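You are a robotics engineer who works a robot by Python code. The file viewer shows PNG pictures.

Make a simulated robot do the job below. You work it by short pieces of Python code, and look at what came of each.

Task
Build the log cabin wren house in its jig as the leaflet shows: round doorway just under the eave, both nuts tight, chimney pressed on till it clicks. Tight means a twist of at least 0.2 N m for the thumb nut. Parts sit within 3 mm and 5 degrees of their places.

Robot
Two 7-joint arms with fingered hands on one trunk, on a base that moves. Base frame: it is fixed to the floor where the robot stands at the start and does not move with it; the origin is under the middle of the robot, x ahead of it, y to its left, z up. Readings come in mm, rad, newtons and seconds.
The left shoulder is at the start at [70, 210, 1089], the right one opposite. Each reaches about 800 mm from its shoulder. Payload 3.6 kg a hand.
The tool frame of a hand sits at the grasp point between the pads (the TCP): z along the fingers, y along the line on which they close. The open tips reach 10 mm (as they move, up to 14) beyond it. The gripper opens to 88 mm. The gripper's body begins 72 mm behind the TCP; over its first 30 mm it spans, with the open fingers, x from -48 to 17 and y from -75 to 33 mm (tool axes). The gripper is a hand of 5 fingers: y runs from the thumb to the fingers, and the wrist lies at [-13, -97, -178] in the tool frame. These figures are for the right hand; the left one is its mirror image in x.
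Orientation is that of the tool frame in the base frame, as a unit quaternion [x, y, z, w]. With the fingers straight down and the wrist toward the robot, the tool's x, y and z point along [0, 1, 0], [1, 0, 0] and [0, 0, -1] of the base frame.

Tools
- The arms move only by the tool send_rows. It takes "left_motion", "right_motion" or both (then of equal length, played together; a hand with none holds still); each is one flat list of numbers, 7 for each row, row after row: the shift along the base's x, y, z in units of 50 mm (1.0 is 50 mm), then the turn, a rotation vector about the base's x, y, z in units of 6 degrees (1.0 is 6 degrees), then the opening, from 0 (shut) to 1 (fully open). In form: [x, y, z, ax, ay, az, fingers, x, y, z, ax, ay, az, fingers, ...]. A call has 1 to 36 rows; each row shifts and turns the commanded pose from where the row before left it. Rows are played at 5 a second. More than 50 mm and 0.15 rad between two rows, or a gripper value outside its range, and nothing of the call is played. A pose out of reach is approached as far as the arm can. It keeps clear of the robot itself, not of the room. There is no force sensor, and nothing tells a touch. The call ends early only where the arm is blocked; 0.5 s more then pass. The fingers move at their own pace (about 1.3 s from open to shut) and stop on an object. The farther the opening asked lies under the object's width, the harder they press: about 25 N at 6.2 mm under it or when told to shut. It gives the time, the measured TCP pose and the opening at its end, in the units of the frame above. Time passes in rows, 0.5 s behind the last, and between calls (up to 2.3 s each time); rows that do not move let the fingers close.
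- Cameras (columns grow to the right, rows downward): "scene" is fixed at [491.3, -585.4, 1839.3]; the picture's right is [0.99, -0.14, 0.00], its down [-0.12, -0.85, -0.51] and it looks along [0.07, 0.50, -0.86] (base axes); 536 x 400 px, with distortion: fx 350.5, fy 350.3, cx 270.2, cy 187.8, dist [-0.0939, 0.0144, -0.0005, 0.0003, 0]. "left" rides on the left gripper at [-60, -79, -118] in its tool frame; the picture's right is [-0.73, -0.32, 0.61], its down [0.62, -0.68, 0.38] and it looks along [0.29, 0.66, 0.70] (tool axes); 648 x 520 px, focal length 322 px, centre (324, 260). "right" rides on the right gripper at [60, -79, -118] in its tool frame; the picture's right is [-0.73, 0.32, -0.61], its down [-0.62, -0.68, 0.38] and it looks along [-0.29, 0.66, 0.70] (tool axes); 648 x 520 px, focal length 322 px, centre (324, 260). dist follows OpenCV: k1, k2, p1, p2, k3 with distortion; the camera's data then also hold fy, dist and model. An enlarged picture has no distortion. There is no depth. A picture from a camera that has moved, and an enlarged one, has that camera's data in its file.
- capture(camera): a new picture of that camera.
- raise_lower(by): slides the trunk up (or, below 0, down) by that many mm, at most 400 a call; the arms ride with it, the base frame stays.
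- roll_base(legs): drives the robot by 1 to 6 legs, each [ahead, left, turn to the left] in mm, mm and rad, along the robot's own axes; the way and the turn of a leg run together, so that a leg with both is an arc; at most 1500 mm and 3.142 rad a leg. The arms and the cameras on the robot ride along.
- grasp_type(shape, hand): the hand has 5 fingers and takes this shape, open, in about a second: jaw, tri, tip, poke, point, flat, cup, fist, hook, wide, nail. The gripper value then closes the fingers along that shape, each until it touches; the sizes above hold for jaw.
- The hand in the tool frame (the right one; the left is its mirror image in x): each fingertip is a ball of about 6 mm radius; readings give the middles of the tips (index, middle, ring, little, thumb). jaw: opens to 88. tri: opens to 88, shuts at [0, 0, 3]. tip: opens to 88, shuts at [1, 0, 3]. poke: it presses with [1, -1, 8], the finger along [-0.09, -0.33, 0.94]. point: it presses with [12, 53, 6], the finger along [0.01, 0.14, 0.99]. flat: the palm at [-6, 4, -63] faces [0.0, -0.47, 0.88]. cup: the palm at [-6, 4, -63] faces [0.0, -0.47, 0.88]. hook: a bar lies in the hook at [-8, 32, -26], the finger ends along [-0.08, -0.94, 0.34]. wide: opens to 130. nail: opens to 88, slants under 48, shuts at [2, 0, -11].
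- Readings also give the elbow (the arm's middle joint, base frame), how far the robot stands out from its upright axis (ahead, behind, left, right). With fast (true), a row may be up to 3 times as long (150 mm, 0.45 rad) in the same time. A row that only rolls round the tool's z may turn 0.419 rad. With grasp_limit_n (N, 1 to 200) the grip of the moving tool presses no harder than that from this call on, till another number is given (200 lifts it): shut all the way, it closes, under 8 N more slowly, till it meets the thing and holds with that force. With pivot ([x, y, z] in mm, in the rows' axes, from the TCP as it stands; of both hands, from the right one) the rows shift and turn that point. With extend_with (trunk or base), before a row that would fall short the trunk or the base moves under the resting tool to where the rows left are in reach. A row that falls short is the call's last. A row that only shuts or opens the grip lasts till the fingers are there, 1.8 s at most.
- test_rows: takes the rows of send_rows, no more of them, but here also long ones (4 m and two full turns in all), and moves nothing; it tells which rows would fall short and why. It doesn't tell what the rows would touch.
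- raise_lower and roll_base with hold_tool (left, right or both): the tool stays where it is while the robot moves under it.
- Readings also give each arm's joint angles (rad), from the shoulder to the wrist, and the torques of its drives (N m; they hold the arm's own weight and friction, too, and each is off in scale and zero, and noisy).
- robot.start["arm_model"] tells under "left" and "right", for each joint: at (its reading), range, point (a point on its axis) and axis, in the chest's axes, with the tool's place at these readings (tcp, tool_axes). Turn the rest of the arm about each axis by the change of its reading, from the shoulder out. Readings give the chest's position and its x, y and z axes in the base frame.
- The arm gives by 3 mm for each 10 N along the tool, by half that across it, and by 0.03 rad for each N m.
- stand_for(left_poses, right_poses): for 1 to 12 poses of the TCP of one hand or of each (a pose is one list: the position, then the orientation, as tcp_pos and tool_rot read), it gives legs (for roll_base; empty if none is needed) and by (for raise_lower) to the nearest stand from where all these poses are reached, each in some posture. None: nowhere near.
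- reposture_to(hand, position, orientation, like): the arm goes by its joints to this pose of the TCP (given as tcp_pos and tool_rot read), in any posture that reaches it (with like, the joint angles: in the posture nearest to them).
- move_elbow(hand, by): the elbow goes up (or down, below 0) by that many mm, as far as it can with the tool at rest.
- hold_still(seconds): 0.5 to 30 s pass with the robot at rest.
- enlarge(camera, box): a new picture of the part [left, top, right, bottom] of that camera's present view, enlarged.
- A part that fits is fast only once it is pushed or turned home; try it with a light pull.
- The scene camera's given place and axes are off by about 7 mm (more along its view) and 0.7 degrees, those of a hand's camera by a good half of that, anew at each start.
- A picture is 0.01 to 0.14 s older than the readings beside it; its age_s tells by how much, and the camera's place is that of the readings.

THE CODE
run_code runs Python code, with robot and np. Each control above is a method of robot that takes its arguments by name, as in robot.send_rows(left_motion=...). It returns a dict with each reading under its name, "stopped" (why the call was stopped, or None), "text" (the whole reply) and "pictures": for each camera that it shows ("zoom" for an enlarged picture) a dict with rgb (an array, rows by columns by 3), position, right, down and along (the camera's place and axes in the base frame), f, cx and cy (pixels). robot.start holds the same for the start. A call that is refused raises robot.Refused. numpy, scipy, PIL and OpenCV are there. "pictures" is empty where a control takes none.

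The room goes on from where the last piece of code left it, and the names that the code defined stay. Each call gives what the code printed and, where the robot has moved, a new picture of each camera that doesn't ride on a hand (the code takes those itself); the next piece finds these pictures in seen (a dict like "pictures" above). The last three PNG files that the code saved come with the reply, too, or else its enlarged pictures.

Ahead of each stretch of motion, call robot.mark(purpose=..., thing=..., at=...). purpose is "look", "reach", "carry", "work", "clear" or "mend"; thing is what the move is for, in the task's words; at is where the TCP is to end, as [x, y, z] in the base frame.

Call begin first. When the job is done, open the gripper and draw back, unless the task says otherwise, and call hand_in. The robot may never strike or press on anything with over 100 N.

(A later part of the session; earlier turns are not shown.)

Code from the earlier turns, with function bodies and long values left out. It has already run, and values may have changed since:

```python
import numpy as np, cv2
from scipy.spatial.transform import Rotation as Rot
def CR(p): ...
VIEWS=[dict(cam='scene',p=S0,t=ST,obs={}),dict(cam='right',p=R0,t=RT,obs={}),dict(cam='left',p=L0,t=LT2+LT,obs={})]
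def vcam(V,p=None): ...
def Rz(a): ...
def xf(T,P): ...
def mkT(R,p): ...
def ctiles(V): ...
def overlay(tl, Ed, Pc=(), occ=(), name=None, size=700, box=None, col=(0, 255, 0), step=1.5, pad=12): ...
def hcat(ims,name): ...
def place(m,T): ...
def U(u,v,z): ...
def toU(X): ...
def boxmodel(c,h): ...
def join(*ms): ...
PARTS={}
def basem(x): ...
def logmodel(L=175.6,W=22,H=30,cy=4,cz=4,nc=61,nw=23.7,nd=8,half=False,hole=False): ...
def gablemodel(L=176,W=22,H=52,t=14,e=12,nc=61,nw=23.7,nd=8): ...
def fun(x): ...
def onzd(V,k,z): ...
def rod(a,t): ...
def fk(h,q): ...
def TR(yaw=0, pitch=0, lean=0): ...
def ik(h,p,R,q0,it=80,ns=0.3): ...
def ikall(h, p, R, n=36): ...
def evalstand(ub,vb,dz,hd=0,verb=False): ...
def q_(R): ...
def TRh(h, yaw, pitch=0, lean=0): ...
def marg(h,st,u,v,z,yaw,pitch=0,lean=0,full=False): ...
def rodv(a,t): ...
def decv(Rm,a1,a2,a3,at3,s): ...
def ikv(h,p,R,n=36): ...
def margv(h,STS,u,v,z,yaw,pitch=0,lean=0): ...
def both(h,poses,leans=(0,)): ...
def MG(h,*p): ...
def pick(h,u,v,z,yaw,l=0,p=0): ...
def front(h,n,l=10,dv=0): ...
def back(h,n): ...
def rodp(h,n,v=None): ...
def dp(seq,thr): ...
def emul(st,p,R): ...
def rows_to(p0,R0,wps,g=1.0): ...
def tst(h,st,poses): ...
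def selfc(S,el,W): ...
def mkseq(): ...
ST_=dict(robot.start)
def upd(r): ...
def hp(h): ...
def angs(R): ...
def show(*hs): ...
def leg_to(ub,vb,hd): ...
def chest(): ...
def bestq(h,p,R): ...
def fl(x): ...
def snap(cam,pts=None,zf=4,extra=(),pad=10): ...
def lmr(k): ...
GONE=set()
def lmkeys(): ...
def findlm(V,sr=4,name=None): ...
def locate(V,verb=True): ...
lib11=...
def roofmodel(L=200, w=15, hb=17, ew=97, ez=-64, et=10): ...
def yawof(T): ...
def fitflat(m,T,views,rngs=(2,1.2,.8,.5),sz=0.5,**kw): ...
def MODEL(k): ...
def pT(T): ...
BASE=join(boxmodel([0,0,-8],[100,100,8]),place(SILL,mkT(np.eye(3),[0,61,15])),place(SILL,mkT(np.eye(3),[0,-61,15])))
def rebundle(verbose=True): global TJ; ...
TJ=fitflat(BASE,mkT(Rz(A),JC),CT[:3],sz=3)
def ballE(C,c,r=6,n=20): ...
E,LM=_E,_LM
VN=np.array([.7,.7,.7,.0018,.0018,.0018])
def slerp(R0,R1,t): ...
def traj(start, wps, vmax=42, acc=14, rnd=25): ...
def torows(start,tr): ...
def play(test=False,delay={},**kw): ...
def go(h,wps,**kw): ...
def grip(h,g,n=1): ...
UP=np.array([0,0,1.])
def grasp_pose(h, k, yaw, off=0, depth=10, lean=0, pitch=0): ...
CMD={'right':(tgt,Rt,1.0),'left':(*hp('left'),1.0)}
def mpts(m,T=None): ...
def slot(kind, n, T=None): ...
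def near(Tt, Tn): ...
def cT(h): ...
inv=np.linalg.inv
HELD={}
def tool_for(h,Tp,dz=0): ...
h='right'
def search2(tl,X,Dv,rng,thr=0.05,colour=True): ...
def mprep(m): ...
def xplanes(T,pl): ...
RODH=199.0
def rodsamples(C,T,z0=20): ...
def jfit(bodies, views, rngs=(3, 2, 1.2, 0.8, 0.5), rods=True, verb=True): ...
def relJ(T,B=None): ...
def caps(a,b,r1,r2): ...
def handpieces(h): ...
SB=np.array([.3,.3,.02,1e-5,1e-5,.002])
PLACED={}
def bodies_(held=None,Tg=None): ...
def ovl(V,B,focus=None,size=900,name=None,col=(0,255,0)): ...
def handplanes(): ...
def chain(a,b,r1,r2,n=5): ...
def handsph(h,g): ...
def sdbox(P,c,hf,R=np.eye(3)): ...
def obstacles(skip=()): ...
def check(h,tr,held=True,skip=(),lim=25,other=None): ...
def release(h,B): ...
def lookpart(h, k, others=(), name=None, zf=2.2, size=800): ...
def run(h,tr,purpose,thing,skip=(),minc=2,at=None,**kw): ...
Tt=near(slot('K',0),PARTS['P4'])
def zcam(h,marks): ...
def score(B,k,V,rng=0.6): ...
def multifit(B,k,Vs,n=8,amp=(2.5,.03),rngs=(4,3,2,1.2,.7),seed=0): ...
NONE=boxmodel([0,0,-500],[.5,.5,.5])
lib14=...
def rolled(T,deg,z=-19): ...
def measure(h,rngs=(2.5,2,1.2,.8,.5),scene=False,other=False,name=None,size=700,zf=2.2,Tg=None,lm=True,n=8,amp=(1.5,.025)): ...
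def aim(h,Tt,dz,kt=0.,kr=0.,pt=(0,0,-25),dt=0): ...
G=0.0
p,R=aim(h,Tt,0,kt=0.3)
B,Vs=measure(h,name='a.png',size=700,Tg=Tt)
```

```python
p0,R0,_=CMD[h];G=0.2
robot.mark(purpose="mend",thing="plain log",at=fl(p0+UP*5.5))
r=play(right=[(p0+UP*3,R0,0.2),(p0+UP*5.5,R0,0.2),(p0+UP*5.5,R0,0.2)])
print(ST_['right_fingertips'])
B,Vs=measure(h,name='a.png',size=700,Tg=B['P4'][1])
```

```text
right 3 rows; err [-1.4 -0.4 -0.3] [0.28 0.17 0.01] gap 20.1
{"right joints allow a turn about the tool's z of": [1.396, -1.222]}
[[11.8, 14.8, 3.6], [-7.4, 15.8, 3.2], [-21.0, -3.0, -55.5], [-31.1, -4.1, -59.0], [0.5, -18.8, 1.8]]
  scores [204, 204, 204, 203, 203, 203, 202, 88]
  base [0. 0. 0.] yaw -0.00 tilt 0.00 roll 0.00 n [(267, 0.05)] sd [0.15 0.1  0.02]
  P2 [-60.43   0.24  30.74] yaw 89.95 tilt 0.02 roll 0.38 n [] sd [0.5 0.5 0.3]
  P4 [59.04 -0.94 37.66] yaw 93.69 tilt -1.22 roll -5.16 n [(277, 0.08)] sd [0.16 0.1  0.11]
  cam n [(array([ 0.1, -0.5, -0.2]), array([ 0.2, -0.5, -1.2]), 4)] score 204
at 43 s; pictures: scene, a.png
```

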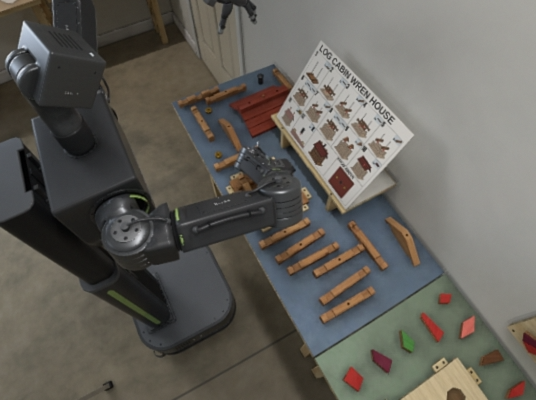

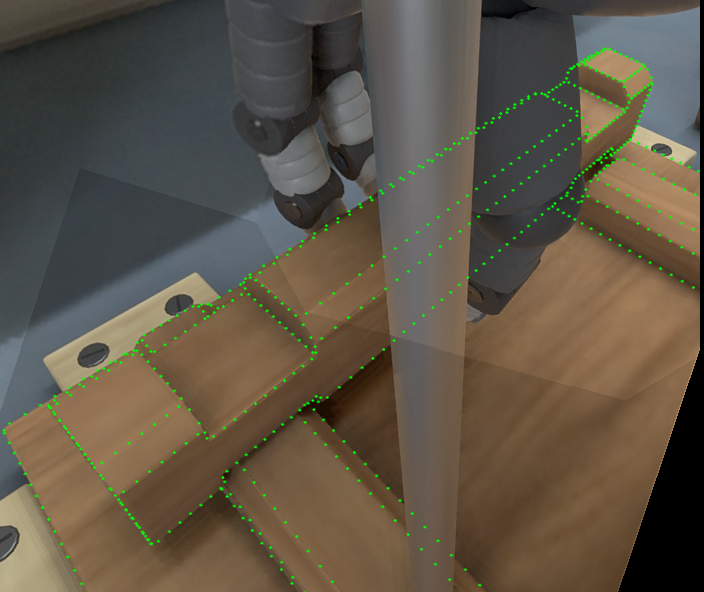

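```python
Tc=B['P4'][1];c=xf(Tc,[0,0,-15])
R=TRh(h,-3,2,-1);p=np.array([c[0],c[1],Tc[2,3]-10])+U(1.8,2,0)
p0,R0,_=CMD[h];keep=HELD.pop(h);PARTS['P4']=Tc
tr=grip(h,0.37,1)+traj((p0,R0,0.37),[(p,R,0.37,8)],rnd=0)
r=run(h,tr,'mend','plain log',skip=['P4'])
print(ST_['right_fingertips'])
if r:
    r=play(right=grip(h,0.18),grasp_limit_n=12);print(ST_['right_fingertips']);G=0.18
    HELD[h]=('P4',inv(cT(h))@Tc)
    B,Vs=measure(h,name='a.png',size=700,Tg=Tt@mkT(Rz(0.02),[0,0,7]),n=12)
```

```text
right clear: hand-rodL 7@0#62, hand-rodR 11@5#61, hand-base 13@0#22, hand-ledge 15@5#6
6 rows: ['every row is in reach']
right 6 rows; err [-0.8  0.4  0.8] [-0.19  0.15  0.24] gap 32.6
{"right joints allow a turn about the tool's z of": [1.571, -1.047]}
right [ 593.4 -192.8  844. ] [-2.75 -1.86 -1.2 ] gap 32.6 q [ 1.5   0.3  -2.14  1.71  0.63 -1.13  1.92]
t 44.6 base [  70.9 -160.4] -0.26 chest z 1217.3
[[7.1, 22.1, 3.3], [-6.9, 21.7, 3.4], [-21.2, -5.4, -47.3], [-30.3, -7.5, -51.9], [0.5, -23.6, 1.5]]
right 1 rows; err [-0.8  0.3  0.6] [-0.23 -0.01  0.41] gap 21.7
{"right joints allow a turn about the tool's z of": [1.571, -1.047]}
[[7.2, 14.8, 2.1], [-6.5, 16.1, 2.7], [-19.9, -6.4, -52.7], [-30.3, -6.9, -56.8], [-0.2, -15.1, 1.7]]
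  scores [156, 156, 156, 156, 156, 156, 156, 108, 105, 66, 64, 40]
  base [-0. -0.  0.] yaw -0.00 tilt 0.00 roll -0.00 n [(204, 0.09)] sd [0.16 0.11 0.02]
  P2 [-60.48   0.18  30.74] yaw 89.93 tilt 0.02 roll 0.38 n [] sd [0.5 0.5 0.3]
  P4 [60.63 -0.54 37.84] yaw 93.46 tilt -0.72 roll -1.71 n [(219, 0.08)] sd [0.18 0.14 0.18]
  cam n [(array([0.3, 0.1, 0. ]), array([-1. , -1.2, -1.4]), 3)] score 155
at 46 s; pictures: scene, a.png
```

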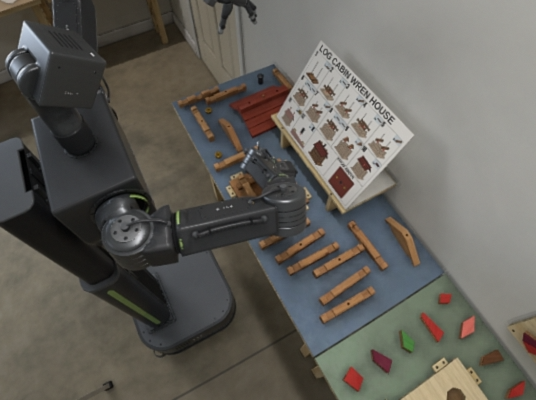

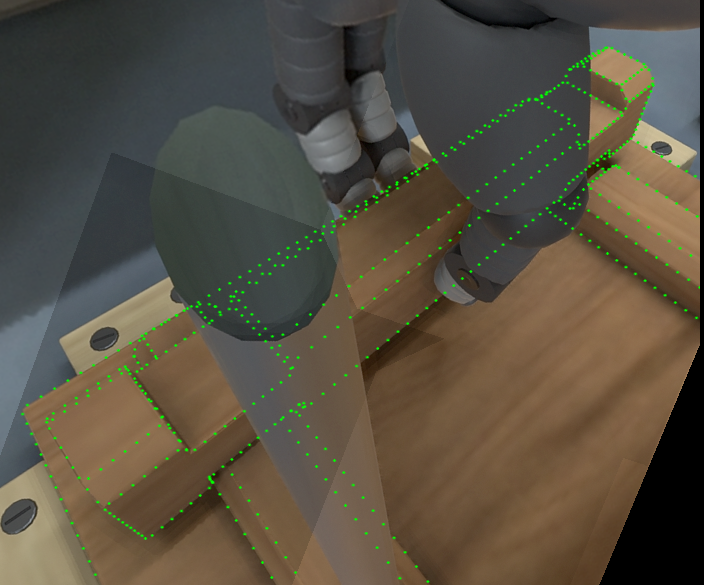

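```python
p,R=aim(h,Tt,9.8,kt=0.5,kr=0);print(toU(p-CMD[h][0]),angs(R))
p0,R0,_=CMD[h]
r=run(h,go(h,[(p0+UP*2,R0,G,4),(p,R,G,8)],rnd=1),'mend','plain log')
print(ST_['right_fingertips'])
if r:B,Vs=measure(h,name='a.png',size=700)
```

```text
[-0.01688641  0.12291387  1.9410096 ] [-6.45804354 -2.0396026  -1.35709581]
right clear: hand-rodL 3@3#64, part-base 7@0, hand-rodR 12@0#61, hand-base 17@0#22, hand-ledge 17@3#6, part-table 25@0
4 rows: ['every row is in reach']
right 4 rows; err [-0.4 -0.3  0.3] [-0.06 -0.06  0.02] gap 20.1
{"right joints allow a turn about the tool's z of": [1.396, -1.047]}
right [ 593.8 -193.4  845.4] [-6.43 -2.11 -1.41] gap 20.1 q [ 1.49  0.28 -2.12  1.7   0.65 -1.19  1.95]
t 47.5 base [  70.9 -160.4] -0.26 chest z 1217.3
[[7.2, 14.8, 2.1], [-6.5, 16.1, 2.7], [-20.7, -4.9, -54.0], [-30.8, -4.1, -58.7], [-0.2, -15.1, 1.7]]
  scores [171, 170, 170, 170, 170, 81, 80, 76]
  base [ 0.  0. -0.] yaw 0.00 tilt 0.00 roll -0.00 n [(207, 0.06)] sd [0.15 0.1  0.02]
  P2 [-60.4   -0.08  30.74] yaw 90.05 tilt 0.02 roll 0.38 n [] sd [0.5 0.5 0.3]
  P4 [60.12 -1.16 39.43] yaw 89.40 tilt -1.63 roll -2.78 n [(242, 0.09)] sd [0.17 0.11 0.14]
  cam n [(array([0.4, 0.6, 1. ]), array([ 1.2, -1.2, -2.6]), 4)] score 170
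at 48 s; pictures: scene, a.png
```

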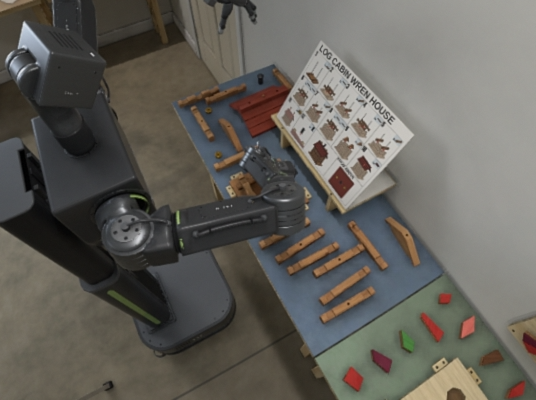

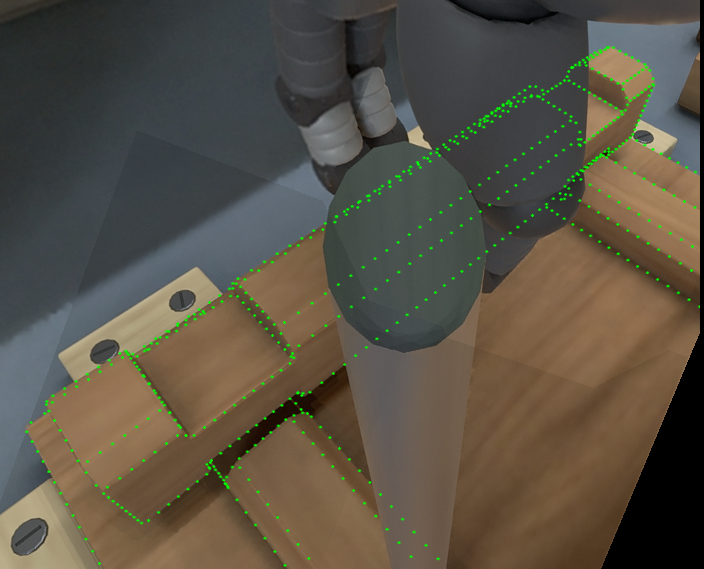

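```python
p,R=aim(h,Tt,0.5,kt=1,pt=(0,0,-22));print(toU(p-CMD[h][0]),angs(R))
r=run(h,go(h,[(p+UP*9,R,G,2),(p,R,G,3)],rnd=0),'carry','plain log')
print(ST_['right_fingertips'])
if r:B,Vs=measure(h,name='a.png',size=700)
```

```text
[ 0.11494074  0.79344133 -9.02931398] [-5.68070122 -2.19794605 -2.97924658]
right clear: part-base 0@8, hand-rodL 3@5#63, hand-base 9@8#22, hand-rodR 16@0#59, hand-ledge 17@4#6, part-table 18@8
9 rows: ['every row is in reach']
right 9 rows; err [-1.1  0.1  0.2] [ 0.16  0.03 -0.05] gap 20.1
{"right joints allow a turn about the tool's z of": [1.396, -1.047]}
right [ 593.2 -192.2  836.3] [-5.74 -2.16 -2.82] gap 20.1 q [ 1.49  0.25 -2.15  1.67  0.65 -1.18  1.95]
t 49.8 base [  70.9 -160.4] -0.26 chest z 1217.1
[[7.2, 14.8, 2.1], [-6.5, 16.1, 2.7], [-20.7, -4.9, -54.0], [-30.8, -4.1, -58.7], [-0.2, -15.1, 1.7]]
  scores [167, 167, 167, 167, 167, 167, 92, 89]
  base [ 0. -0.  0.] yaw -0.00 tilt 0.00 roll 0.00 n [(262, 0.06)] sd [0.15 0.1  0.02]
  P2 [-60.44   0.15  30.74] yaw 89.96 tilt 0.02 roll 0.38 n [] sd [0.5 0.5 0.3]
  P4 [60.38  0.3  30.77] yaw 89.78 tilt -0.32 roll -2.75 n [(233, 0.08)] sd [0.16 0.1  0.13]
  cam n [(array([ 0.3, -0.1,  0.1]), array([ 1.9,  0.5, -0.1]), 4)] score 165
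at 50 s; pictures: scene, a.png
```

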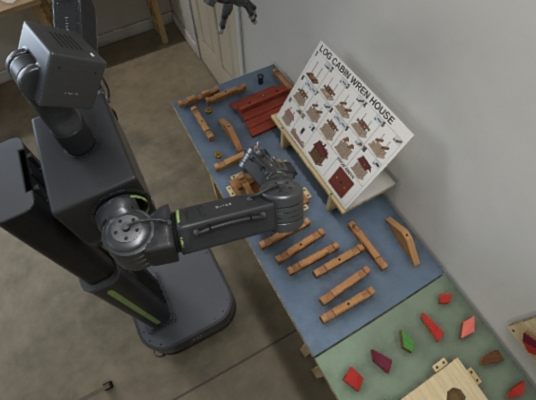

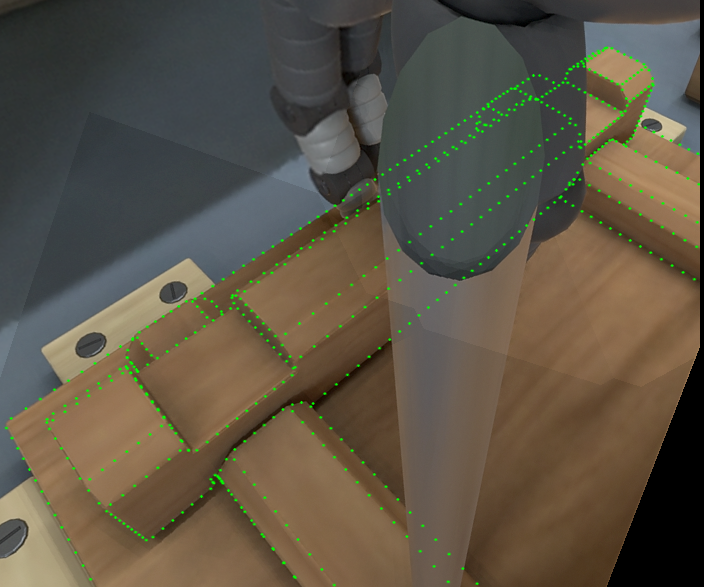

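```python
lib14=lib14.replace("    for x in(-22,-35):S+=chain((x,-6,-46),(x,14,-38),7,8,3)+chain((x,14,-38),(x,22,-66),8,9,3)\n","XX") if 0 else lib14
def handsph(h,g,shape=None):
    shape=shape or ST_[h+'_shape'];w=44*g+6;S=[]
    F=[(7,3),(-7,3)] if shape=='tri' else [(5,3),(-9,3),(-23,0),(-36,-12)] if shape=='jaw' else [(1,3)]
    for x,z in F:
        d=(x,max(w+8,w*.7+19),z*.7-18);k=(x,w*.5+29,z*.4-39)
        S+=chain((x,w,z),d,6.5,7,4)+chain(d,k,7,8,3)+chain(k,(x,22,-66),8,9,4)
    S+=chain((0,-w,3),(0,-max(w+8,w*.6+22),-14),8,8,3)+chain((0,-max(w+8,w*.6+22),-14),(2,-w*.3-26,-40),8,12,4)+chain((2,-w*.3-26,-40),(2,-25,-70),12,14,3)
    for x in([-22,-35] if shape=='tri' else [] if shape=='jaw' else [-9,-22,-35]):S+=chain((x,-6,-40),(x,14,-36),7,8,3)+chain((x,14,-36),(x,18,-66),8,9,3)
    for x in(2,-15,-32):S+=chain((x,14,-80),(x*.8-3,-38,-100),16,20,5)
    S+=[(-13,-54,-121,40),(-13,-75,-149,44),(-13,-97,-178,57)]+chain((25,-66,-128),(54,-84,-132),9,9,4)+[(66,-90,-132,21)]
    S=np.array(S,float)
    if h=='left':S[:,0]*=-1
    return S
lib14=lib14.replace("('#%d'%j if a=='hand' else '')","(str(handsph(h,0.3)[j,:3].round().astype(int).tolist()).replace(' ','') if a=='hand' else '')")
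_hs=handsph;exec(lib14);handsph=_hs
B['P4'][1]=Tt@mkT(Rz(np.radians(-0.2)),[0.3,-0.3,0.7])
release(h,B)
p0,R0,_=CMD[h];GO=0.37
p,R=grasp_pose(h,'B1',90,off=2.8,depth=13,lean=-45);print(toU(p),angs(R),[bestq(h,x,R)[0].round(2) for x in(p,U(529,-254,1040),U(529,-254,848))])
R1=TRh(h,-2,2,-1)
tr=grip(h,GO,2)+traj((p0,R0,GO),[(p0+UP*35,R0,GO,20),(p0+UP*70+U(-2,2,0),R1,GO,30),(p0+UP*215+U(-2,2,0),R1,GO),(U(570,-320,1052),TRh(h,35,0,-18),GO),(U(510,-365,990),TRh(h,75,0,-38),GO),(p+UP*55,R,GO,25)])
robot.mark(purpose="clear",thing="plain log",at=fl(p0+UP*215))
r=run(h,tr,'reach','bored log',skip=['P4'],at=p)
```

```text
[ 499.39694457 -355.05906988  815.49579855] [ 89.831009   0.       -45.      ] [np.float64(0.5), np.float64(0.12), np.float64(0.46)]
right clear: hand-rodL 3@0[35,-72,-129], hand-base 9@0[0,-19,3], hand-ledge 14@3[7,39,-38], hand-rodR 15@5[-13,-54,-121]
26 rows: ['every row is in reach']
right 26 rows; err [-0.2 -0.7  1.3] [-0.23 -0.05  0.16] gap 32.5
{"right joints allow a turn about the tool's z of": [3.142, -0.349]}
right [ 499.2 -355.7  871.8] [ 89.99   0.23 -45.05] gap 32.5 q [ 1.21  1.27 -1.97  2.17 -0.16 -0.24  0.27]
t 57.0 base [  70.9 -160.4] -0.26 chest z 1218.2
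at 57 s; pictures: scene
```

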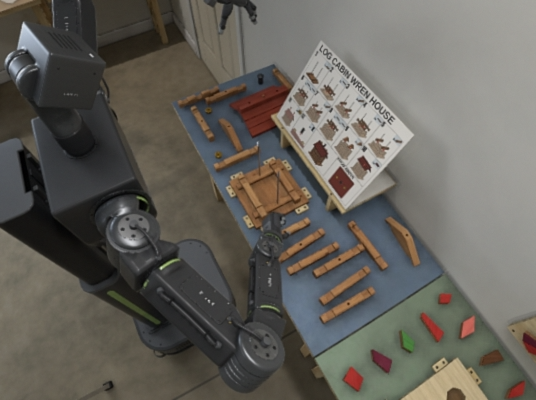

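```python
r=upd(robot.grasp_type(shape='jaw',hand='right'));CMD[h]=(*CMD[h][:2],1.0)
def survey(cams=('scene',),parts=(),name=None,size=700,loose=()):
    pts=np.concatenate([mpts(BASE,TJ)]+[mpts(MODEL(j),T) for j,T in PLACED.items()]+[mpts(MODEL(j),PARTS[j]) for j in parts])
    Vs=[snap(c,pts,6 if c=='scene' else 3) for c in cams];B=bodies_()
    for k in list(PLACED)[-2:]:B[k][2]=np.array([.9,.9,.7,.01,.01,.01])
    for j in parts:B[j]=[MODEL(j),PARTS[j].copy(),np.array([2,2,.1,1e-4,1e-4,.03])]
    for V in Vs:
        if V['cam']!='scene':findlm(V,sr=3);locate(V,False)
    jfit(B,Vs,rngs=(2,1.5,1,.6),verb=list(PLACED)[-2:])
    for k in PLACED:PLACED[k]=B[k][1]
    for j in parts:
        print('  ',j,'moved',toU(B[j][1][:3,3]-PARTS[j][:3,3]).round(1),'score',[round(score(B,j,V)) for V in Vs]);PARTS[j]=B[j][1]
    if name:hcat([ovl(V,B,None,size) for V in Vs],name)
    return B,Vs
B,Vs=survey(('scene','right'),['B1','GR'],'a.png',900)
V=Vs[1];print(V['obs'].keys(),V['n'].round(4))
```

```text
P2 [-60.77   0.21  30.1 ] yaw 89.88 tilt -0.05 roll -0.71 n [(361, 0.17), (308, 0.15)] sd [0.1  0.12 0.06]
  P4 [61.12  0.09 30.16] yaw 90.01 tilt -0.01 roll -0.43 n [(359, 0.16), (233, 0.18)] sd [0.11 0.12 0.07]
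   B1 moved [ 0.2 -0.1 -0.1] score [133, 289]
   GR moved [-0.6 -0.   0. ] score [153, 0]
dict_keys(['B1', 'B2']) [ 1.5377e+00 -4.0302e+00 -4.0740e-01 -4.0000e-04 -1.3000e-03 -3.3000e-03]
at 61 s; pictures: scene, a.png
```

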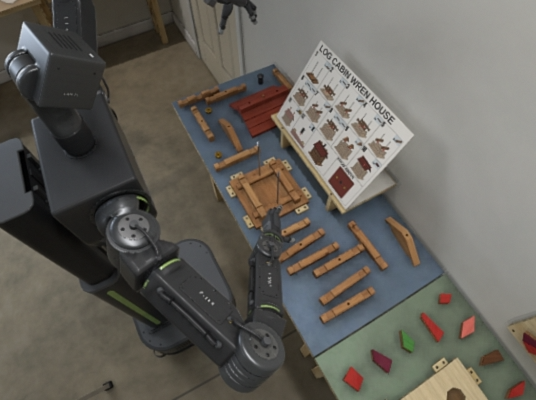

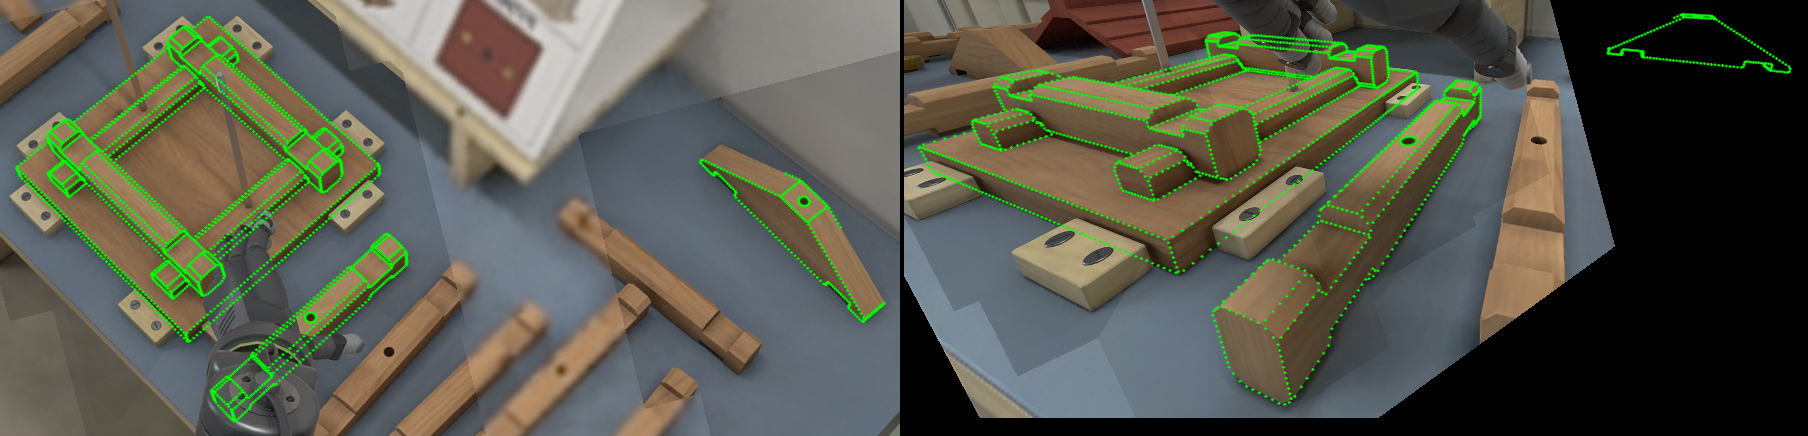

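```python
def addview(V,keys=('s1','s4','s9','s14','s11','s7')):
    q=vcam(V);W_=dict(cam=V['cam'],p={k:v for k,v in V['p'].items() if k not in('rgb','lg')},t=[],obs={},n=V['n'].copy())
    for k in keys:
        d=CR(q).T@(LM[k]-q['position'])
        if d[2]>0.3*np.linalg.norm(d):W_['obs'][k]=d/np.linalg.norm(d)
    VIEWS.append(W_);return len(W_['obs'])
lib11b=lib11[lib11.index('def rebundle'):].replace("    TJ=D@TJ;","    for k in PLACED:PLACED[k]=D@PLACED[k]\n    TJ=D@TJ;");exec(lib11b)
print(addview(V));rebundle();print(pT(TJ))
p,R=grasp_pose(h,'B1',90,off=2.8,depth=13,lean=-45);print(toU(p))
tr=grip(h,0.6,1)+traj((*CMD[h][:2],0.6),[(p+UP*30,R,0.37,12),(p,R,0.37,12)]);check(h,tr)
```

```text
6
scene [ 1.47 -2.96  3.38] [ 0.19 -0.    0.24] sd [1.32 1.28 1.95] [0.06 0.07 0.1 ]
left [-0.24 -0.72  1.4 ] [-0.14 -0.41 -0.06] sd [0.99 1.21 1.86] [0.12 0.11 0.1 ]
right [ 2.98 -2.5   6.18] [-0.34  0.09 -0.13] sd [1.33 0.59 1.47] [0.1  0.07 0.08]
scene 28 rms 0.07 max 0.26 s3 [0. 0. 0.] [0. 0. 0.]
right 13 rms 0.03 max 0.06 le2 [ 0.84  0.2  -0.58] [-0.6  0.5  1.2]
left 9 rms 0.03 max 0.08 le1 [-0.19  0.11  0.94] [-0.1 -1.8 -0.3]
right 9 rms 0.02 max 0.06 s3 [-0.26 -0.06  0.03] [-0.2  0.2 -0.6]
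left 8 rms 0.03 max 0.05 le1 [ 0.16 -0.17 -0.9 ] [-0.3  0.7  0.2]
right 3 rms 0.06 max 0.09 B3 [-0.71 -0.1   1.09] [-0.7 -0.4  0.7]
right 6 rms 0.01 max 0.02 s7 [ 0.39 -0.25 -0.36] [ 0.6 -0.  -1.6]
sd landmark s3 [0.8  1.02 1.69]
shift [ 1.73 -0.32  0.45] 0.115 scale 0.9999
(array([ 534.12, -194.83,  815.98]), array([-0.02,  0.  ,  0.  ]))
[ 501.65857369 -355.52871798  815.81990722]
right clear: hand-B1 3@5[0,-19,3], hand-table 6@6[5,19,3], hand-B2 8@6[0,-34,-14], hand-base 20@6[5,32,-16], hand-P2 25@5[5,39,-38]
at 61 s; pictures: none, as the robot has not moved
```

```python
r=run(h,tr,'reach','bored log')
if r:
    G=0.18;r=play(right=grip(h,G),grasp_limit_n=15);print(ST_['right_fingertips'])
    HELD[h]=('B1',inv(cT(h))@PARTS['B1']);Tt=near(slot('R',0),PARTS['B1']);GONE.add('B1')
    DZ=RODH+30-45   # lift at which the log's bottom is level with the rod tip
    p,R=tool_for(h,Tt,DZ+7);p0,R0,_=CMD[h]
    tr=go(h,[(p0+UP*40,R0,G,25),(p+U(-15,-75,-10),R,G),(p+U(0,-35,14),R,G),(p+UP*14,R,G,25),(p,R,G,10)],rnd=18)
    r=run(h,tr,'carry','bored log',at=p-UP*(DZ+7));print(ST_['right_fingertips'])
    if r:B,Vs=measure(h,name='a.png',scene=True,amp=(2,.04),n=10)
```

```text
right clear: hand-B1 3@5[0,-19,3], hand-table 6@6[5,19,3], hand-B2 8@6[0,-34,-14], hand-base 20@6[5,32,-16], hand-P2 25@5[5,39,-38]
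7 rows: ['every row is in reach']
right 7 rows; err [1.4 1.  1. ] [-0.23 -0.05  0.05] gap 33.0
{"right joints allow a turn about the tool's z of": [2.967, -0.524]}
right [ 503.1 -354.5  816.8] [ 89.99   0.23 -45.05] gap 33.0 q [ 0.87  1.19 -1.72  2.01 -0.41 -0.2   0.42]
t 65.7 base [  70.9 -160.4] -0.26 chest z 1218.2
right 1 rows; err [1.6 1.2 1.3] [-0.23 -0.05  0.05] gap 17.8
{"right joints allow a turn about the tool's z of": [2.967, -0.524]}
[[5.2, 14.7, 3.0], [-9.6, 14.8, 2.7], [-22.5, 11.0, 0.2], [-35.9, 11.2, -10.7], [0.5, -15.0, 1.9]]
right clear: part-table 3@0, hand-table 8@0[5,19,3], hand-B2 11@0[0,-34,-14], part-rodR 13@11, hand-rodR 16@11[5,19,3], hand-base 24@0[5,36,-27]
12 rows: ['every row is in reach']
right 12 rows; err [1.9 0.4 0.4] [-0.08 -0.08 -0.05] gap 17.1
{"right joints allow a turn about the tool's z of": [1.222, -3.491]}
right [ 533.2 -255.4 1039.4] [ 8.993e+01  8.000e-02 -4.508e+01] gap 17.1 q [ 1.76  1.03 -1.96  2.38  0.66 -0.6  -0.  ]
t 70.4 base [  70.9 -160.4] -0.26 chest z 1221.0
[[6.0, 14.1, 2.5], [-9.2, 13.8, 3.4], [-23.7, 10.5, 0.5], [-36.5, 9.9, -10.1], [-0.2, -15.8, 2.0]]
  scores [186, 186, 77, 60, 59, 54, 52, 49, 46, 43]
  base [0. 0. 0.] yaw 0.00 tilt 0.00 roll -0.00 n [(632, 0.13), (382, 0.15)] sd [0.07 0.08 0.02]
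  P2 [-60.98   0.25  30.05] yaw 89.74 tilt -0.12 roll -0.59 n [(217, 0.09), (48, 0.14)] sd [0.1  0.24 0.25]
  P4 [61.09  0.1  30.05] yaw 89.98 tilt -0.07 roll -0.40 n [(364, 0.12), (208, 0.17)] sd [0.09 0.1  0.13]
  B1 [  2.01 -62.04 236.19] yaw -2.04 tilt 3.82 roll 0.49 n [(234, 0.06), (160, 0.12)] sd [0.1  0.11 0.1 ]
  cam n [(array([-0.7, -0.3,  0.8]), array([-0.9,  1.6,  1.1]), 5)] score 185
at 70 s; pictures: scene, a.png
```

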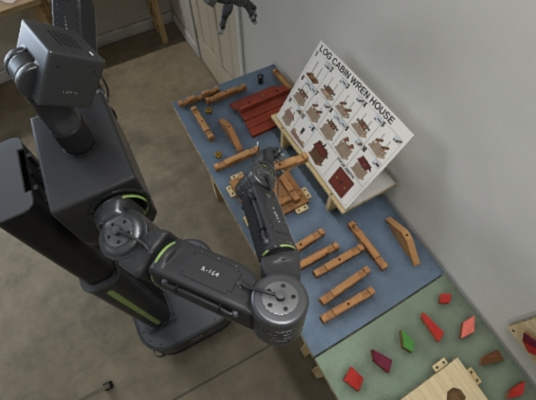

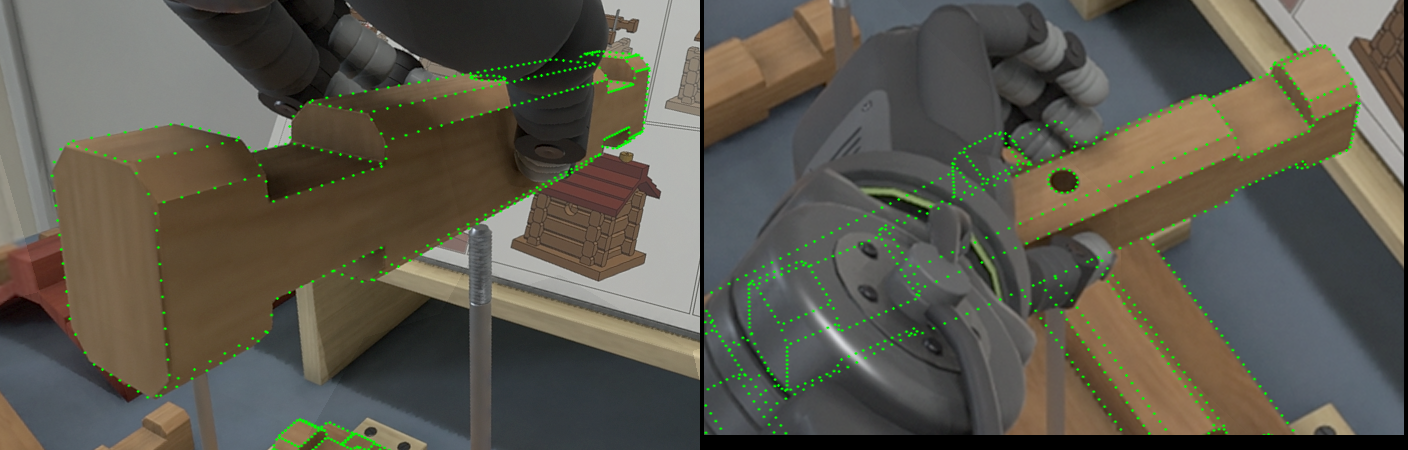

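```python
p,R=aim(h,Tt,DZ,kt=1,kr=1,pt=(0,0,-30));print(toU(p-CMD[h][0]),angs(R))
r=run(h,go(h,[(p+UP*4,R,G,8),(p-UP*3,R,G,3),(p-UP*15,R,G,6)],rnd=1),'carry','bored log',at=p-UP*DZ)
if r:B,Vs=measure(h,name='a.png',scene=True,n=5)
```

```text
[-1.14092947  0.71068671 -7.48997463] [ 91.9649806    0.62504177 -48.79701971]
right clear: hand-rodR 5@7[0,-19,3], part-rodR 11@4
8 rows: ['every row is in reach']
right 8 rows; err [1.8 0.9 0.5] [-0.17  0.27  0.09] gap 16.4
{"right joints allow a turn about the tool's z of": [2.443, -2.967]}
right [ 531.9 -254.2 1017. ] [ 92.05   0.79 -48.52] gap 16.4 q [ 1.64  1.04 -1.94  2.38  0.47 -0.59  0.02]
t 72.7 base [  70.9 -160.4] -0.26 chest z 1221.0
  scores [207, 207, 207, 207, 207]
  base [-0. -0.  0.] yaw -0.00 tilt 0.00 roll 0.00 n [(624, 0.13), (457, 0.15)] sd [0.08 0.09 0.02]
  P2 [-60.95   0.28  30.07] yaw 89.77 tilt -0.10 roll -0.57 n [(233, 0.08), (96, 0.12)] sd [0.11 0.21 0.22]
  P4 [61.15  0.09 30.06] yaw 89.99 tilt -0.07 roll -0.41 n [(367, 0.1), (192, 0.17)] sd [0.11 0.11 0.12]
  B1 [ 1.9000e-01 -6.1120e+01  2.1289e+02] yaw -0.59 tilt 1.53 roll 0.45 n [(265, 0.07), (182, 0.15)] sd [0.11 0.12 0.1 ]
  cam n [(array([-1.1,  0.4,  0.1]), array([-0.8, -1.1, -1.6]), 3)] score 207
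at 73 s; pictures: scene, a.png
```

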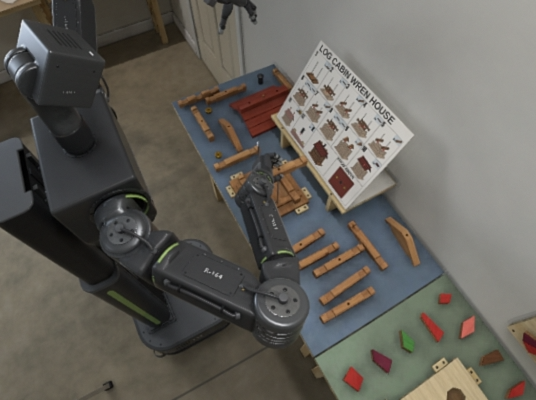

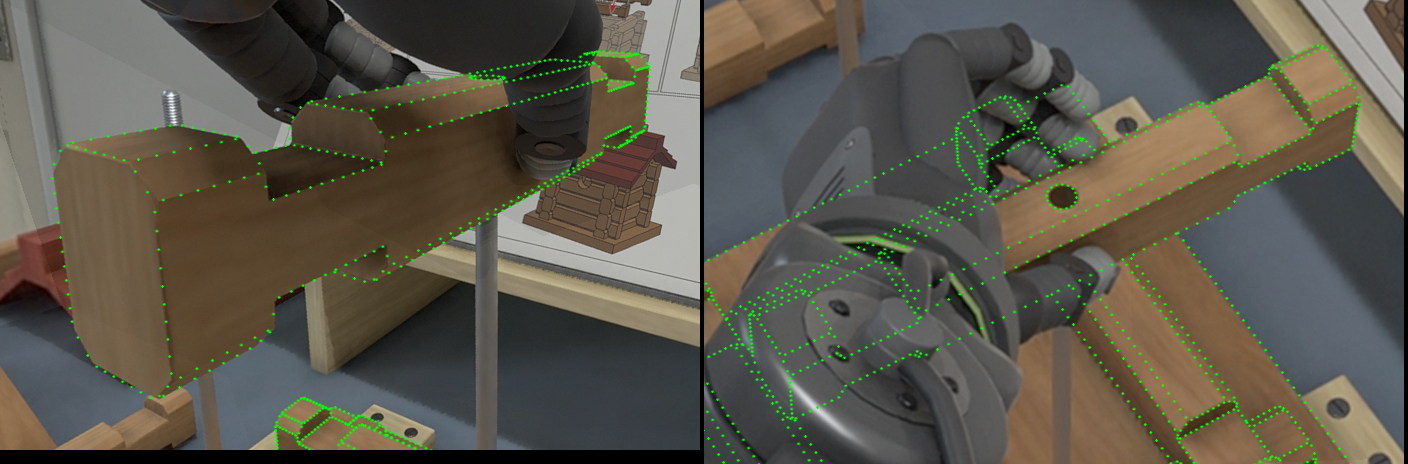

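```python
p,R=aim(h,Tt,0,kt=1,kr=1,pt=(0,0,-15));print(angs(R))
top=CMD[h][0][2]-p[2]
r=run(h,go(h,[(p+UP*(top-15),R,G,12),(p+UP*40,R,G,25),(p+UP*13,R,G,10)],rnd=3),'carry','bored log',at=p)
if r:B,Vs=measure(h,name='a.png',scene=True,n=5)
```

```text
[ 92.48174389   1.14348502 -50.3021226 ]
right clear: part-P2 1@9, part-P4 1@9, part-rodR 1@1, hand-rodR 5@0[0,-19,3]
10 rows: ['every row is in reach']
right 10 rows; err [-0.1  0.1  0.9] [ 0.03 -0.13 -0.02] gap 18.1
{"right joints allow a turn about the tool's z of": [2.967, -2.793]}
right [ 530.3 -255.1  862.4] [ 92.46   1.12 -50.44] gap 18.1 q [ 1.06  0.95 -1.82  2.09 -0.18 -0.48  0.22]
t 75.3 base [  70.9 -160.4] -0.26 chest z 1218.4
  scores [251, 251, 251, 250, 90]
  base [0. 0. 0.] yaw -0.00 tilt 0.00 roll 0.00 n [(494, 0.13), (738, 0.18)] sd [0.08 0.09 0.02]
  P2 [-60.76   0.66  29.89] yaw 89.84 tilt 0.08 roll -0.62 n [(230, 0.1), (208, 0.15)] sd [0.08 0.12 0.08]
  P4 [61.15  0.45 29.98] yaw 89.97 tilt 0.04 roll -0.40 n [(119, 0.12), (295, 0.17)] sd [0.1  0.11 0.1 ]
  B1 [  0.2  -61.15  58.8 ] yaw 0.21 tilt -0.73 roll 0.40 n [(319, 0.08), (221, 0.13)] sd [0.09 0.11 0.07]
  cam n [(array([0.2, 0.1, 0.8]), array([-0.1, -0.4, -0.9]), 3)] score 249
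at 75 s; pictures: scene, a.png
```

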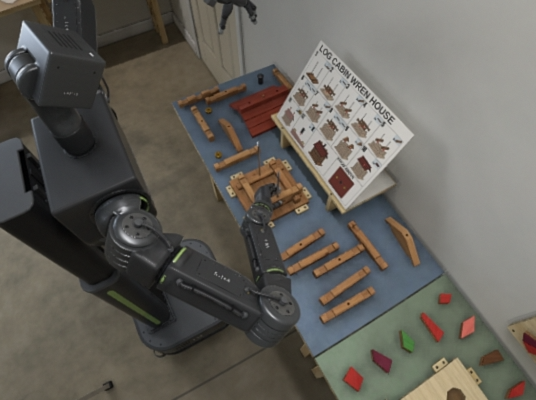

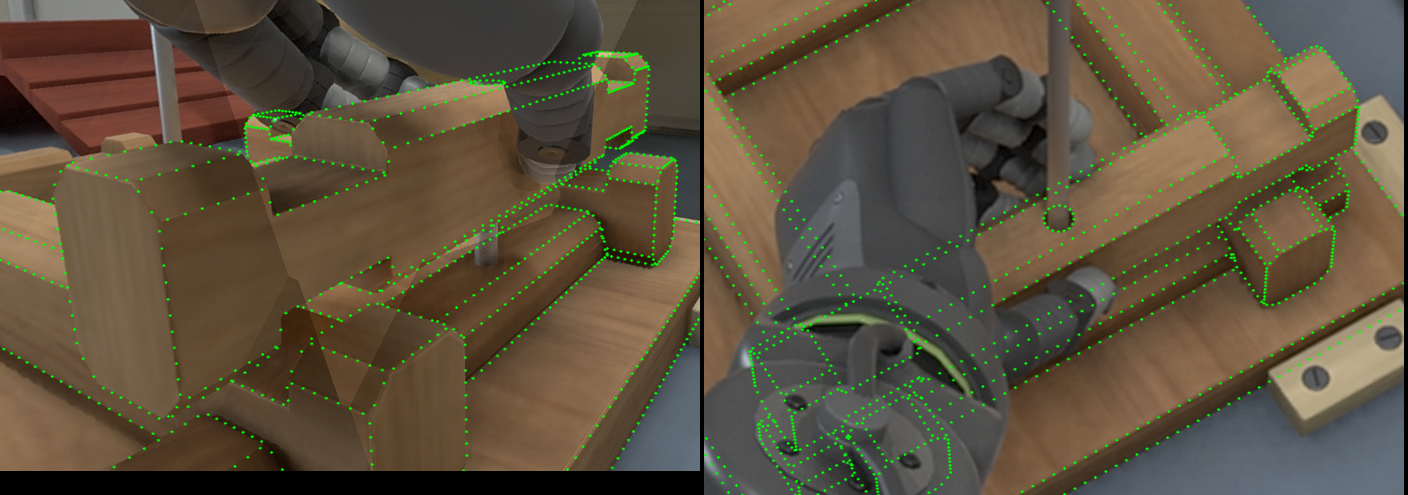

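```python
def target(kind,n,B,sup,ref):
    # from the two supporting logs' notches
    S=[inv(TJ)@B[k][1] for k in sup];nom=inv(TJ)@slot(kind,n);pts=[]
    for M in S:
        c=[xf(M,[s*61,0,-12]) for s in(1,-1)];pts.append(min(c,key=lambda x:np.linalg.norm(x[:2]-nom[:2,3])))
    c=(pts[0]+pts[1])/2;d=pts[1]-pts[0];T=mkT(Rz(np.arctan2(d[1],d[0])),[c[0],c[1],nom[2,3]+c[2]+12-(45+30*(n-1) if kind in'FK' else 30+30*n)])
    print('  target',relJ(TJ@T));return near(TJ@T,ref)
Tt=target('R',0,B,['P2','P4'],Tt)
p,R=aim(h,Tt,0,kt=.5,kr=0,pt=(0,0,-22));print(toU(p-CMD[h][0]))
r=run(h,go(h,[(p+UP*10,R,G,4),(p,R,G,4)],rnd=1),'carry','bored log')
if r:B,Vs=measure(h,name='a.png',scene=True,n=5,size=500)
```

```text
target [  0.13 -60.53  45.  ] yaw -0.10 tilt 0.00 roll 0.00
[ -0.22011153   0.55322045 -13.78120993]
right clear: part-P2 -8@3, part-P4 -7@3, part-rodR 1@1, hand-rodR 5@1[0,-19,3], part-base 14@3, hand-P2 17@3[5,39,-38], hand-base 19@3[5,19,3]
4 rows: ['every row is in reach']
right 4 rows; err [0.1 0.2 2. ] [ 0.27 -0.02  0.22] gap 17.8
{"right joints allow a turn about the tool's z of": [2.967, -2.793]}
right [ 530.2 -254.4  849.7] [ 92.41   0.86 -49.97] gap 17.8 q [ 1.02  0.93 -1.8   2.05 -0.21 -0.45  0.24]
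t 76.8 base [  70.9 -160.4] -0.26 chest z 1218.4
  scores [234, 234, 234, 234, 67]
  base [-0.  0.  0.] yaw 0.00 tilt 0.00 roll 0.00 n [(472, 0.12), (720, 0.17)] sd [0.08 0.09 0.02]
  P2 [-60.71   0.67  30.04] yaw 89.86 tilt 0.12 roll -0.64 n [(223, 0.1), (215, 0.14)] sd [0.08 0.12 0.07]
  P4 [61.22  0.47 30.12] yaw 90.05 tilt 0.10 roll -0.37 n [(132, 0.2), (310, 0.17)] sd [0.1  0.12 0.11]
  B1 [  0.48 -60.45  45.19] yaw -0.37 tilt -0.04 roll -0.14 n [(288, 0.08), (206, 0.12)] sd [0.09 0.12 0.08]
  cam n [(array([-0.5, -0.2,  1.4]), array([-1.6, -1.3, -1.5]), 3)] score 224
at 77 s; pictures: scene, a.png
```

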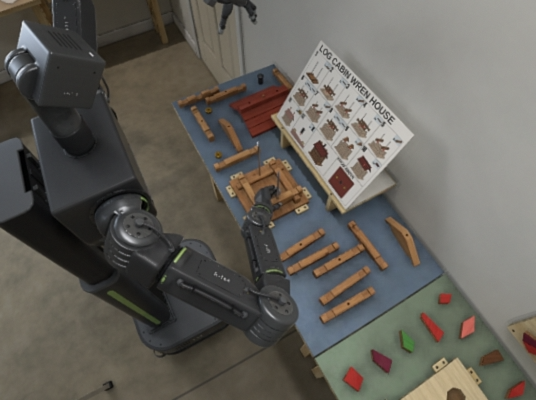

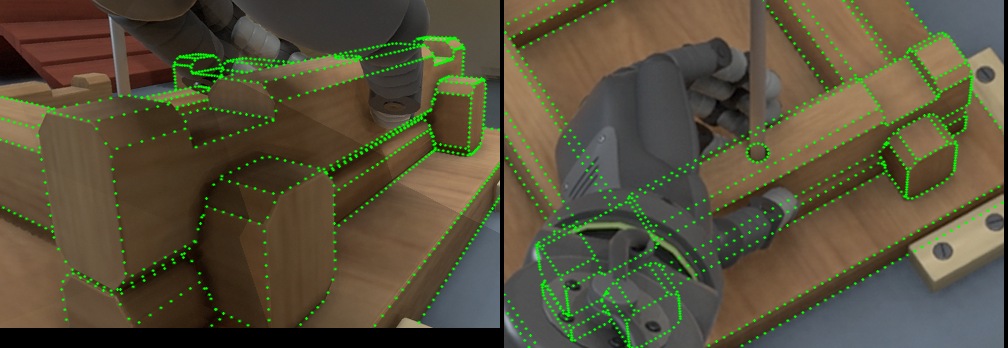

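```python
for k in('P2','P4'):PLACED[k]=B[k][1]
release(h,B);GO=0.4
p0,R0,_=CMD[h]
p,R=grasp_pose(h,'P1',90,off=7,depth=10)
tr=grip(h,GO,2)+traj((p0,R0,GO),[(p0+U(-10,0,25),R0,GO,20),(p0+U(-58,0,52),R0,GO,30),(U(470,-340,910),TRh(h,90,0,-32),GO),(p+UP*95,R,0.36),(p+UP*75,R,0.36)],rnd=15)
r=run(h,tr,'clear','bored log',skip=['B1'])
h='left'
p,R=grasp_pose(h,'B5',0,off=2.8,depth=13,lean=-45);tgt=p+UP*110
print([bestq(h,x,R)[0].round(2) for x in(p,tgt)],[bestq(h,U(531,-134,z),TRh(h,-90,0,-48))[0].round(2) for z in(1050,850)])
mg,q,el=bestq(h,tgt,R);print(q.round(2),el.round())
if r:
    robot.mark(purpose="reach",thing="bored log",at=fl(p))
    r=upd(robot.reposture_to(hand=h,position=fl(tgt),orientation=q_(R),like=fl(q)));CMD[h]=(tgt,R,1.0);show()
```

```text
right clear: hand-rodR 5@0[0,-19,3], hand-P2 17@0[5,39,-38], hand-base 19@0[5,19,3]
14 rows: ['every row is in reach']
right 14 rows; err [ 0.9  0.1 -0.1] [0.02 0.11 0.16] gap 30.1
{"right joints allow a turn about the tool's z of": [0.698, -1.047]}
right [ 532.3 -469.   893.8] [ 8.987e+01 -2.000e-02  1.100e-01] gap 30.1 q [ 1.61  1.13 -2.1   1.54  2.36 -0.95 -1.59]
t 81.5 base [  70.9 -160.4] -0.26 chest z 1219.5
[np.float64(0.33), np.float64(-0.0)] [np.float64(0.16), np.float64(0.5)]
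[-0.2   0.06  0.07  2.39 -0.53 -1.42 -0.43] [  38.  230. -306.]
left [457.3 191.  926.5] [ 0.8  -0.15 44.68] gap 87.7 q [-0.2   0.04  0.08  2.4  -0.52 -1.41 -0.44]
right [ 532.5 -469.5  893.5] [89.87  0.    0.  ] gap 30.1 q [ 1.61  1.13 -2.1   1.54  2.36 -0.95 -1.59]
t 86.0 base [  70.9 -160.4] -0.26 chest z 1219.1
at 86 s; pictures: scene
```

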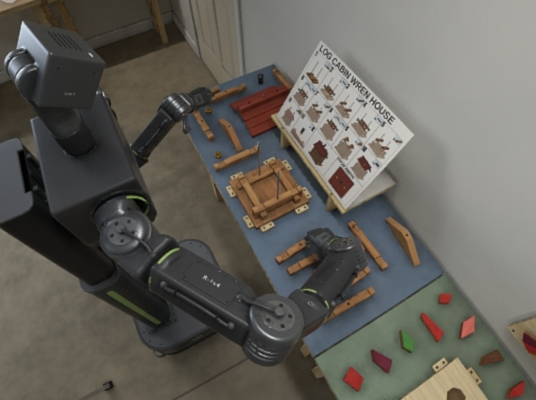

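```python
def lookcal(h,parts,name=None,size=800,scene=True,add=True,zf=2.5):
    pts=np.concatenate([mpts(MODEL(j),PARTS[j]) for j in parts])
    B={'base':[NONE,TJ.copy(),SB*.01]}
    for j in parts:B[j]=[MODEL(j),PARTS[j].copy(),np.array([.6,.6,.1,1e-4,1e-4,.005])]
    V=snap(h,pts,zf);Vs=[V]+([snap('scene',pts,6)] if scene else [])
    vn=VN.copy();VN[:]=[2.5,2.5,2.5,.004,.004,.004]
    for k in B:
        if k!='base':B[k][2][0]=1.02
    jfit(B,Vs,rngs=(4,3,2,2,1.2,.8,.5),rods=False,verb=False);VN[:]=vn
    for j in parts:print('  ',j,'moved',toU(B[j][1][:3,3]-PARTS[j][:3,3]).round(1),'score',[round(score(B,j,W_)) for W_ in Vs])
    print('  n',V['n'][:3].round(2),(V['n'][3:]*1e3).round(1))
    if name:
        B2={j:B[j] for j in parts};hcat([ovl(W_,B2,None,size) for W_ in Vs],name)
    return B,Vs
B,Vs=lookcal('left',['B5','B6','DL','roof'],'a.png')
```

```text
B5 moved [ 0.1 -0.3  0.1] score [264, 204]
   B6 moved [-0.1 -0.6  0. ] score [221, 223]
   DL moved [-0.  -0.8 -0.1] score [163, 40]
   roof moved [-0.2 -0.2 -0.1] score [201, 297]
  n [ 0.03 -1.49 -0.32] [ 3.7 -1.7 -2. ]
at 86 s; pictures: a.png
```

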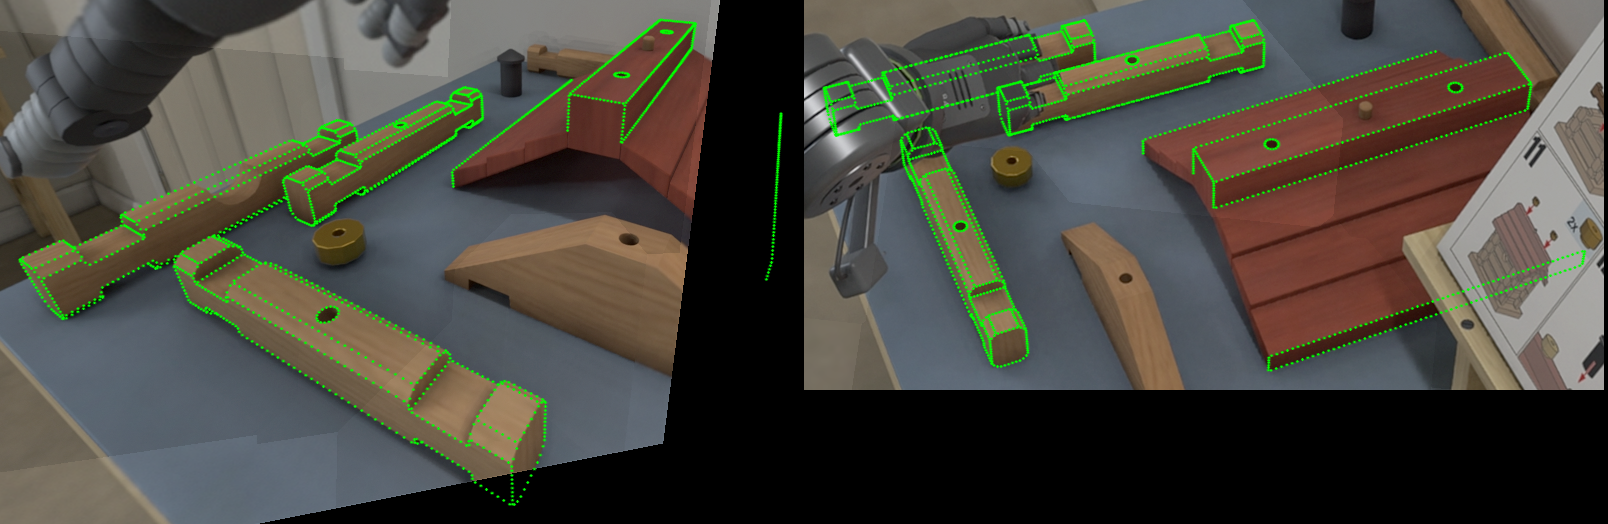

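```python
V=Vs[0];VLnut=snap('left',[PARTS['n2'][:3,3],PARTS['chim'][:3,3],PARTS['chim'][:3,3]-UP*40],6);VLnut['n']=V['n'].copy()
print(addview(V,('B5','B6','roofA','roofB','GL')));rebundle(False);print(E['left'].round(4));VLnut['n']=VIEWS[-1]['n'].copy()
for j in('B5','B6','DL','roof'):PARTS[j]=fitflat(MODEL(j),PARTS[j],[ctiles(VLnut)[:1]+[vcam(VLnut,t) for t in V['t'][1:]],ctiles(Vs[1])],verb=False,rngs=(1.5,1,.6))
VLnutT=ctiles(VLnut)
p,R=grasp_pose(h,'B5',0,off=2.8,depth=14,lean=-45);print(toU(p),angs(R))
tr=go(h,[(p+UP*45,R,0.42,18),(p+UP*25,R,0.37,14),(p,R,0.37,12)])
r=run(h,tr,'reach','bored log')
if r:
    e,V=lookpart(h,'B5',['GL'],'a.png',size=600)
```

```text
5
shift [-0.61  0.01  0.99] 0.083 scale 1.0001
[-5.7690e-01 -1.0246e+00 -8.0000e-04 -2.5000e-03 -7.9000e-03 -2.2000e-03]
[456.38224395 190.1543729  816.20385888] [ 0.83516413  0.         45.        ]
left clear: hand-B5 3@7[0,-19,3], hand-table 6@8[-5,19,3], hand-GL 12@8[-5,39,-38], hand-n2 16@8[9,19,3]
9 rows: ['every row is in reach']
left 9 rows; err [0.5 0.2 0.2] [0.08 0.02 0.24] gap 32.1
{"left joints allow a turn about the tool's z of": [0.524, -1.047]}
left [456.8 190.3 816.4] [1.080e+00 2.000e-02 4.508e+01] gap 32.1 q [-0.33  0.2  -0.04  2.1  -0.61 -1.17 -0.03]
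t 88.3 base [  70.9 -160.4] -0.26 chest z 1218.9
true tool - cmd [-0.17 -0.56 -0.08] [0.15 0.23 0.34] part moved [ 0.57 -0.08 -0.01]
at 88 s; pictures: scene, a.png
```

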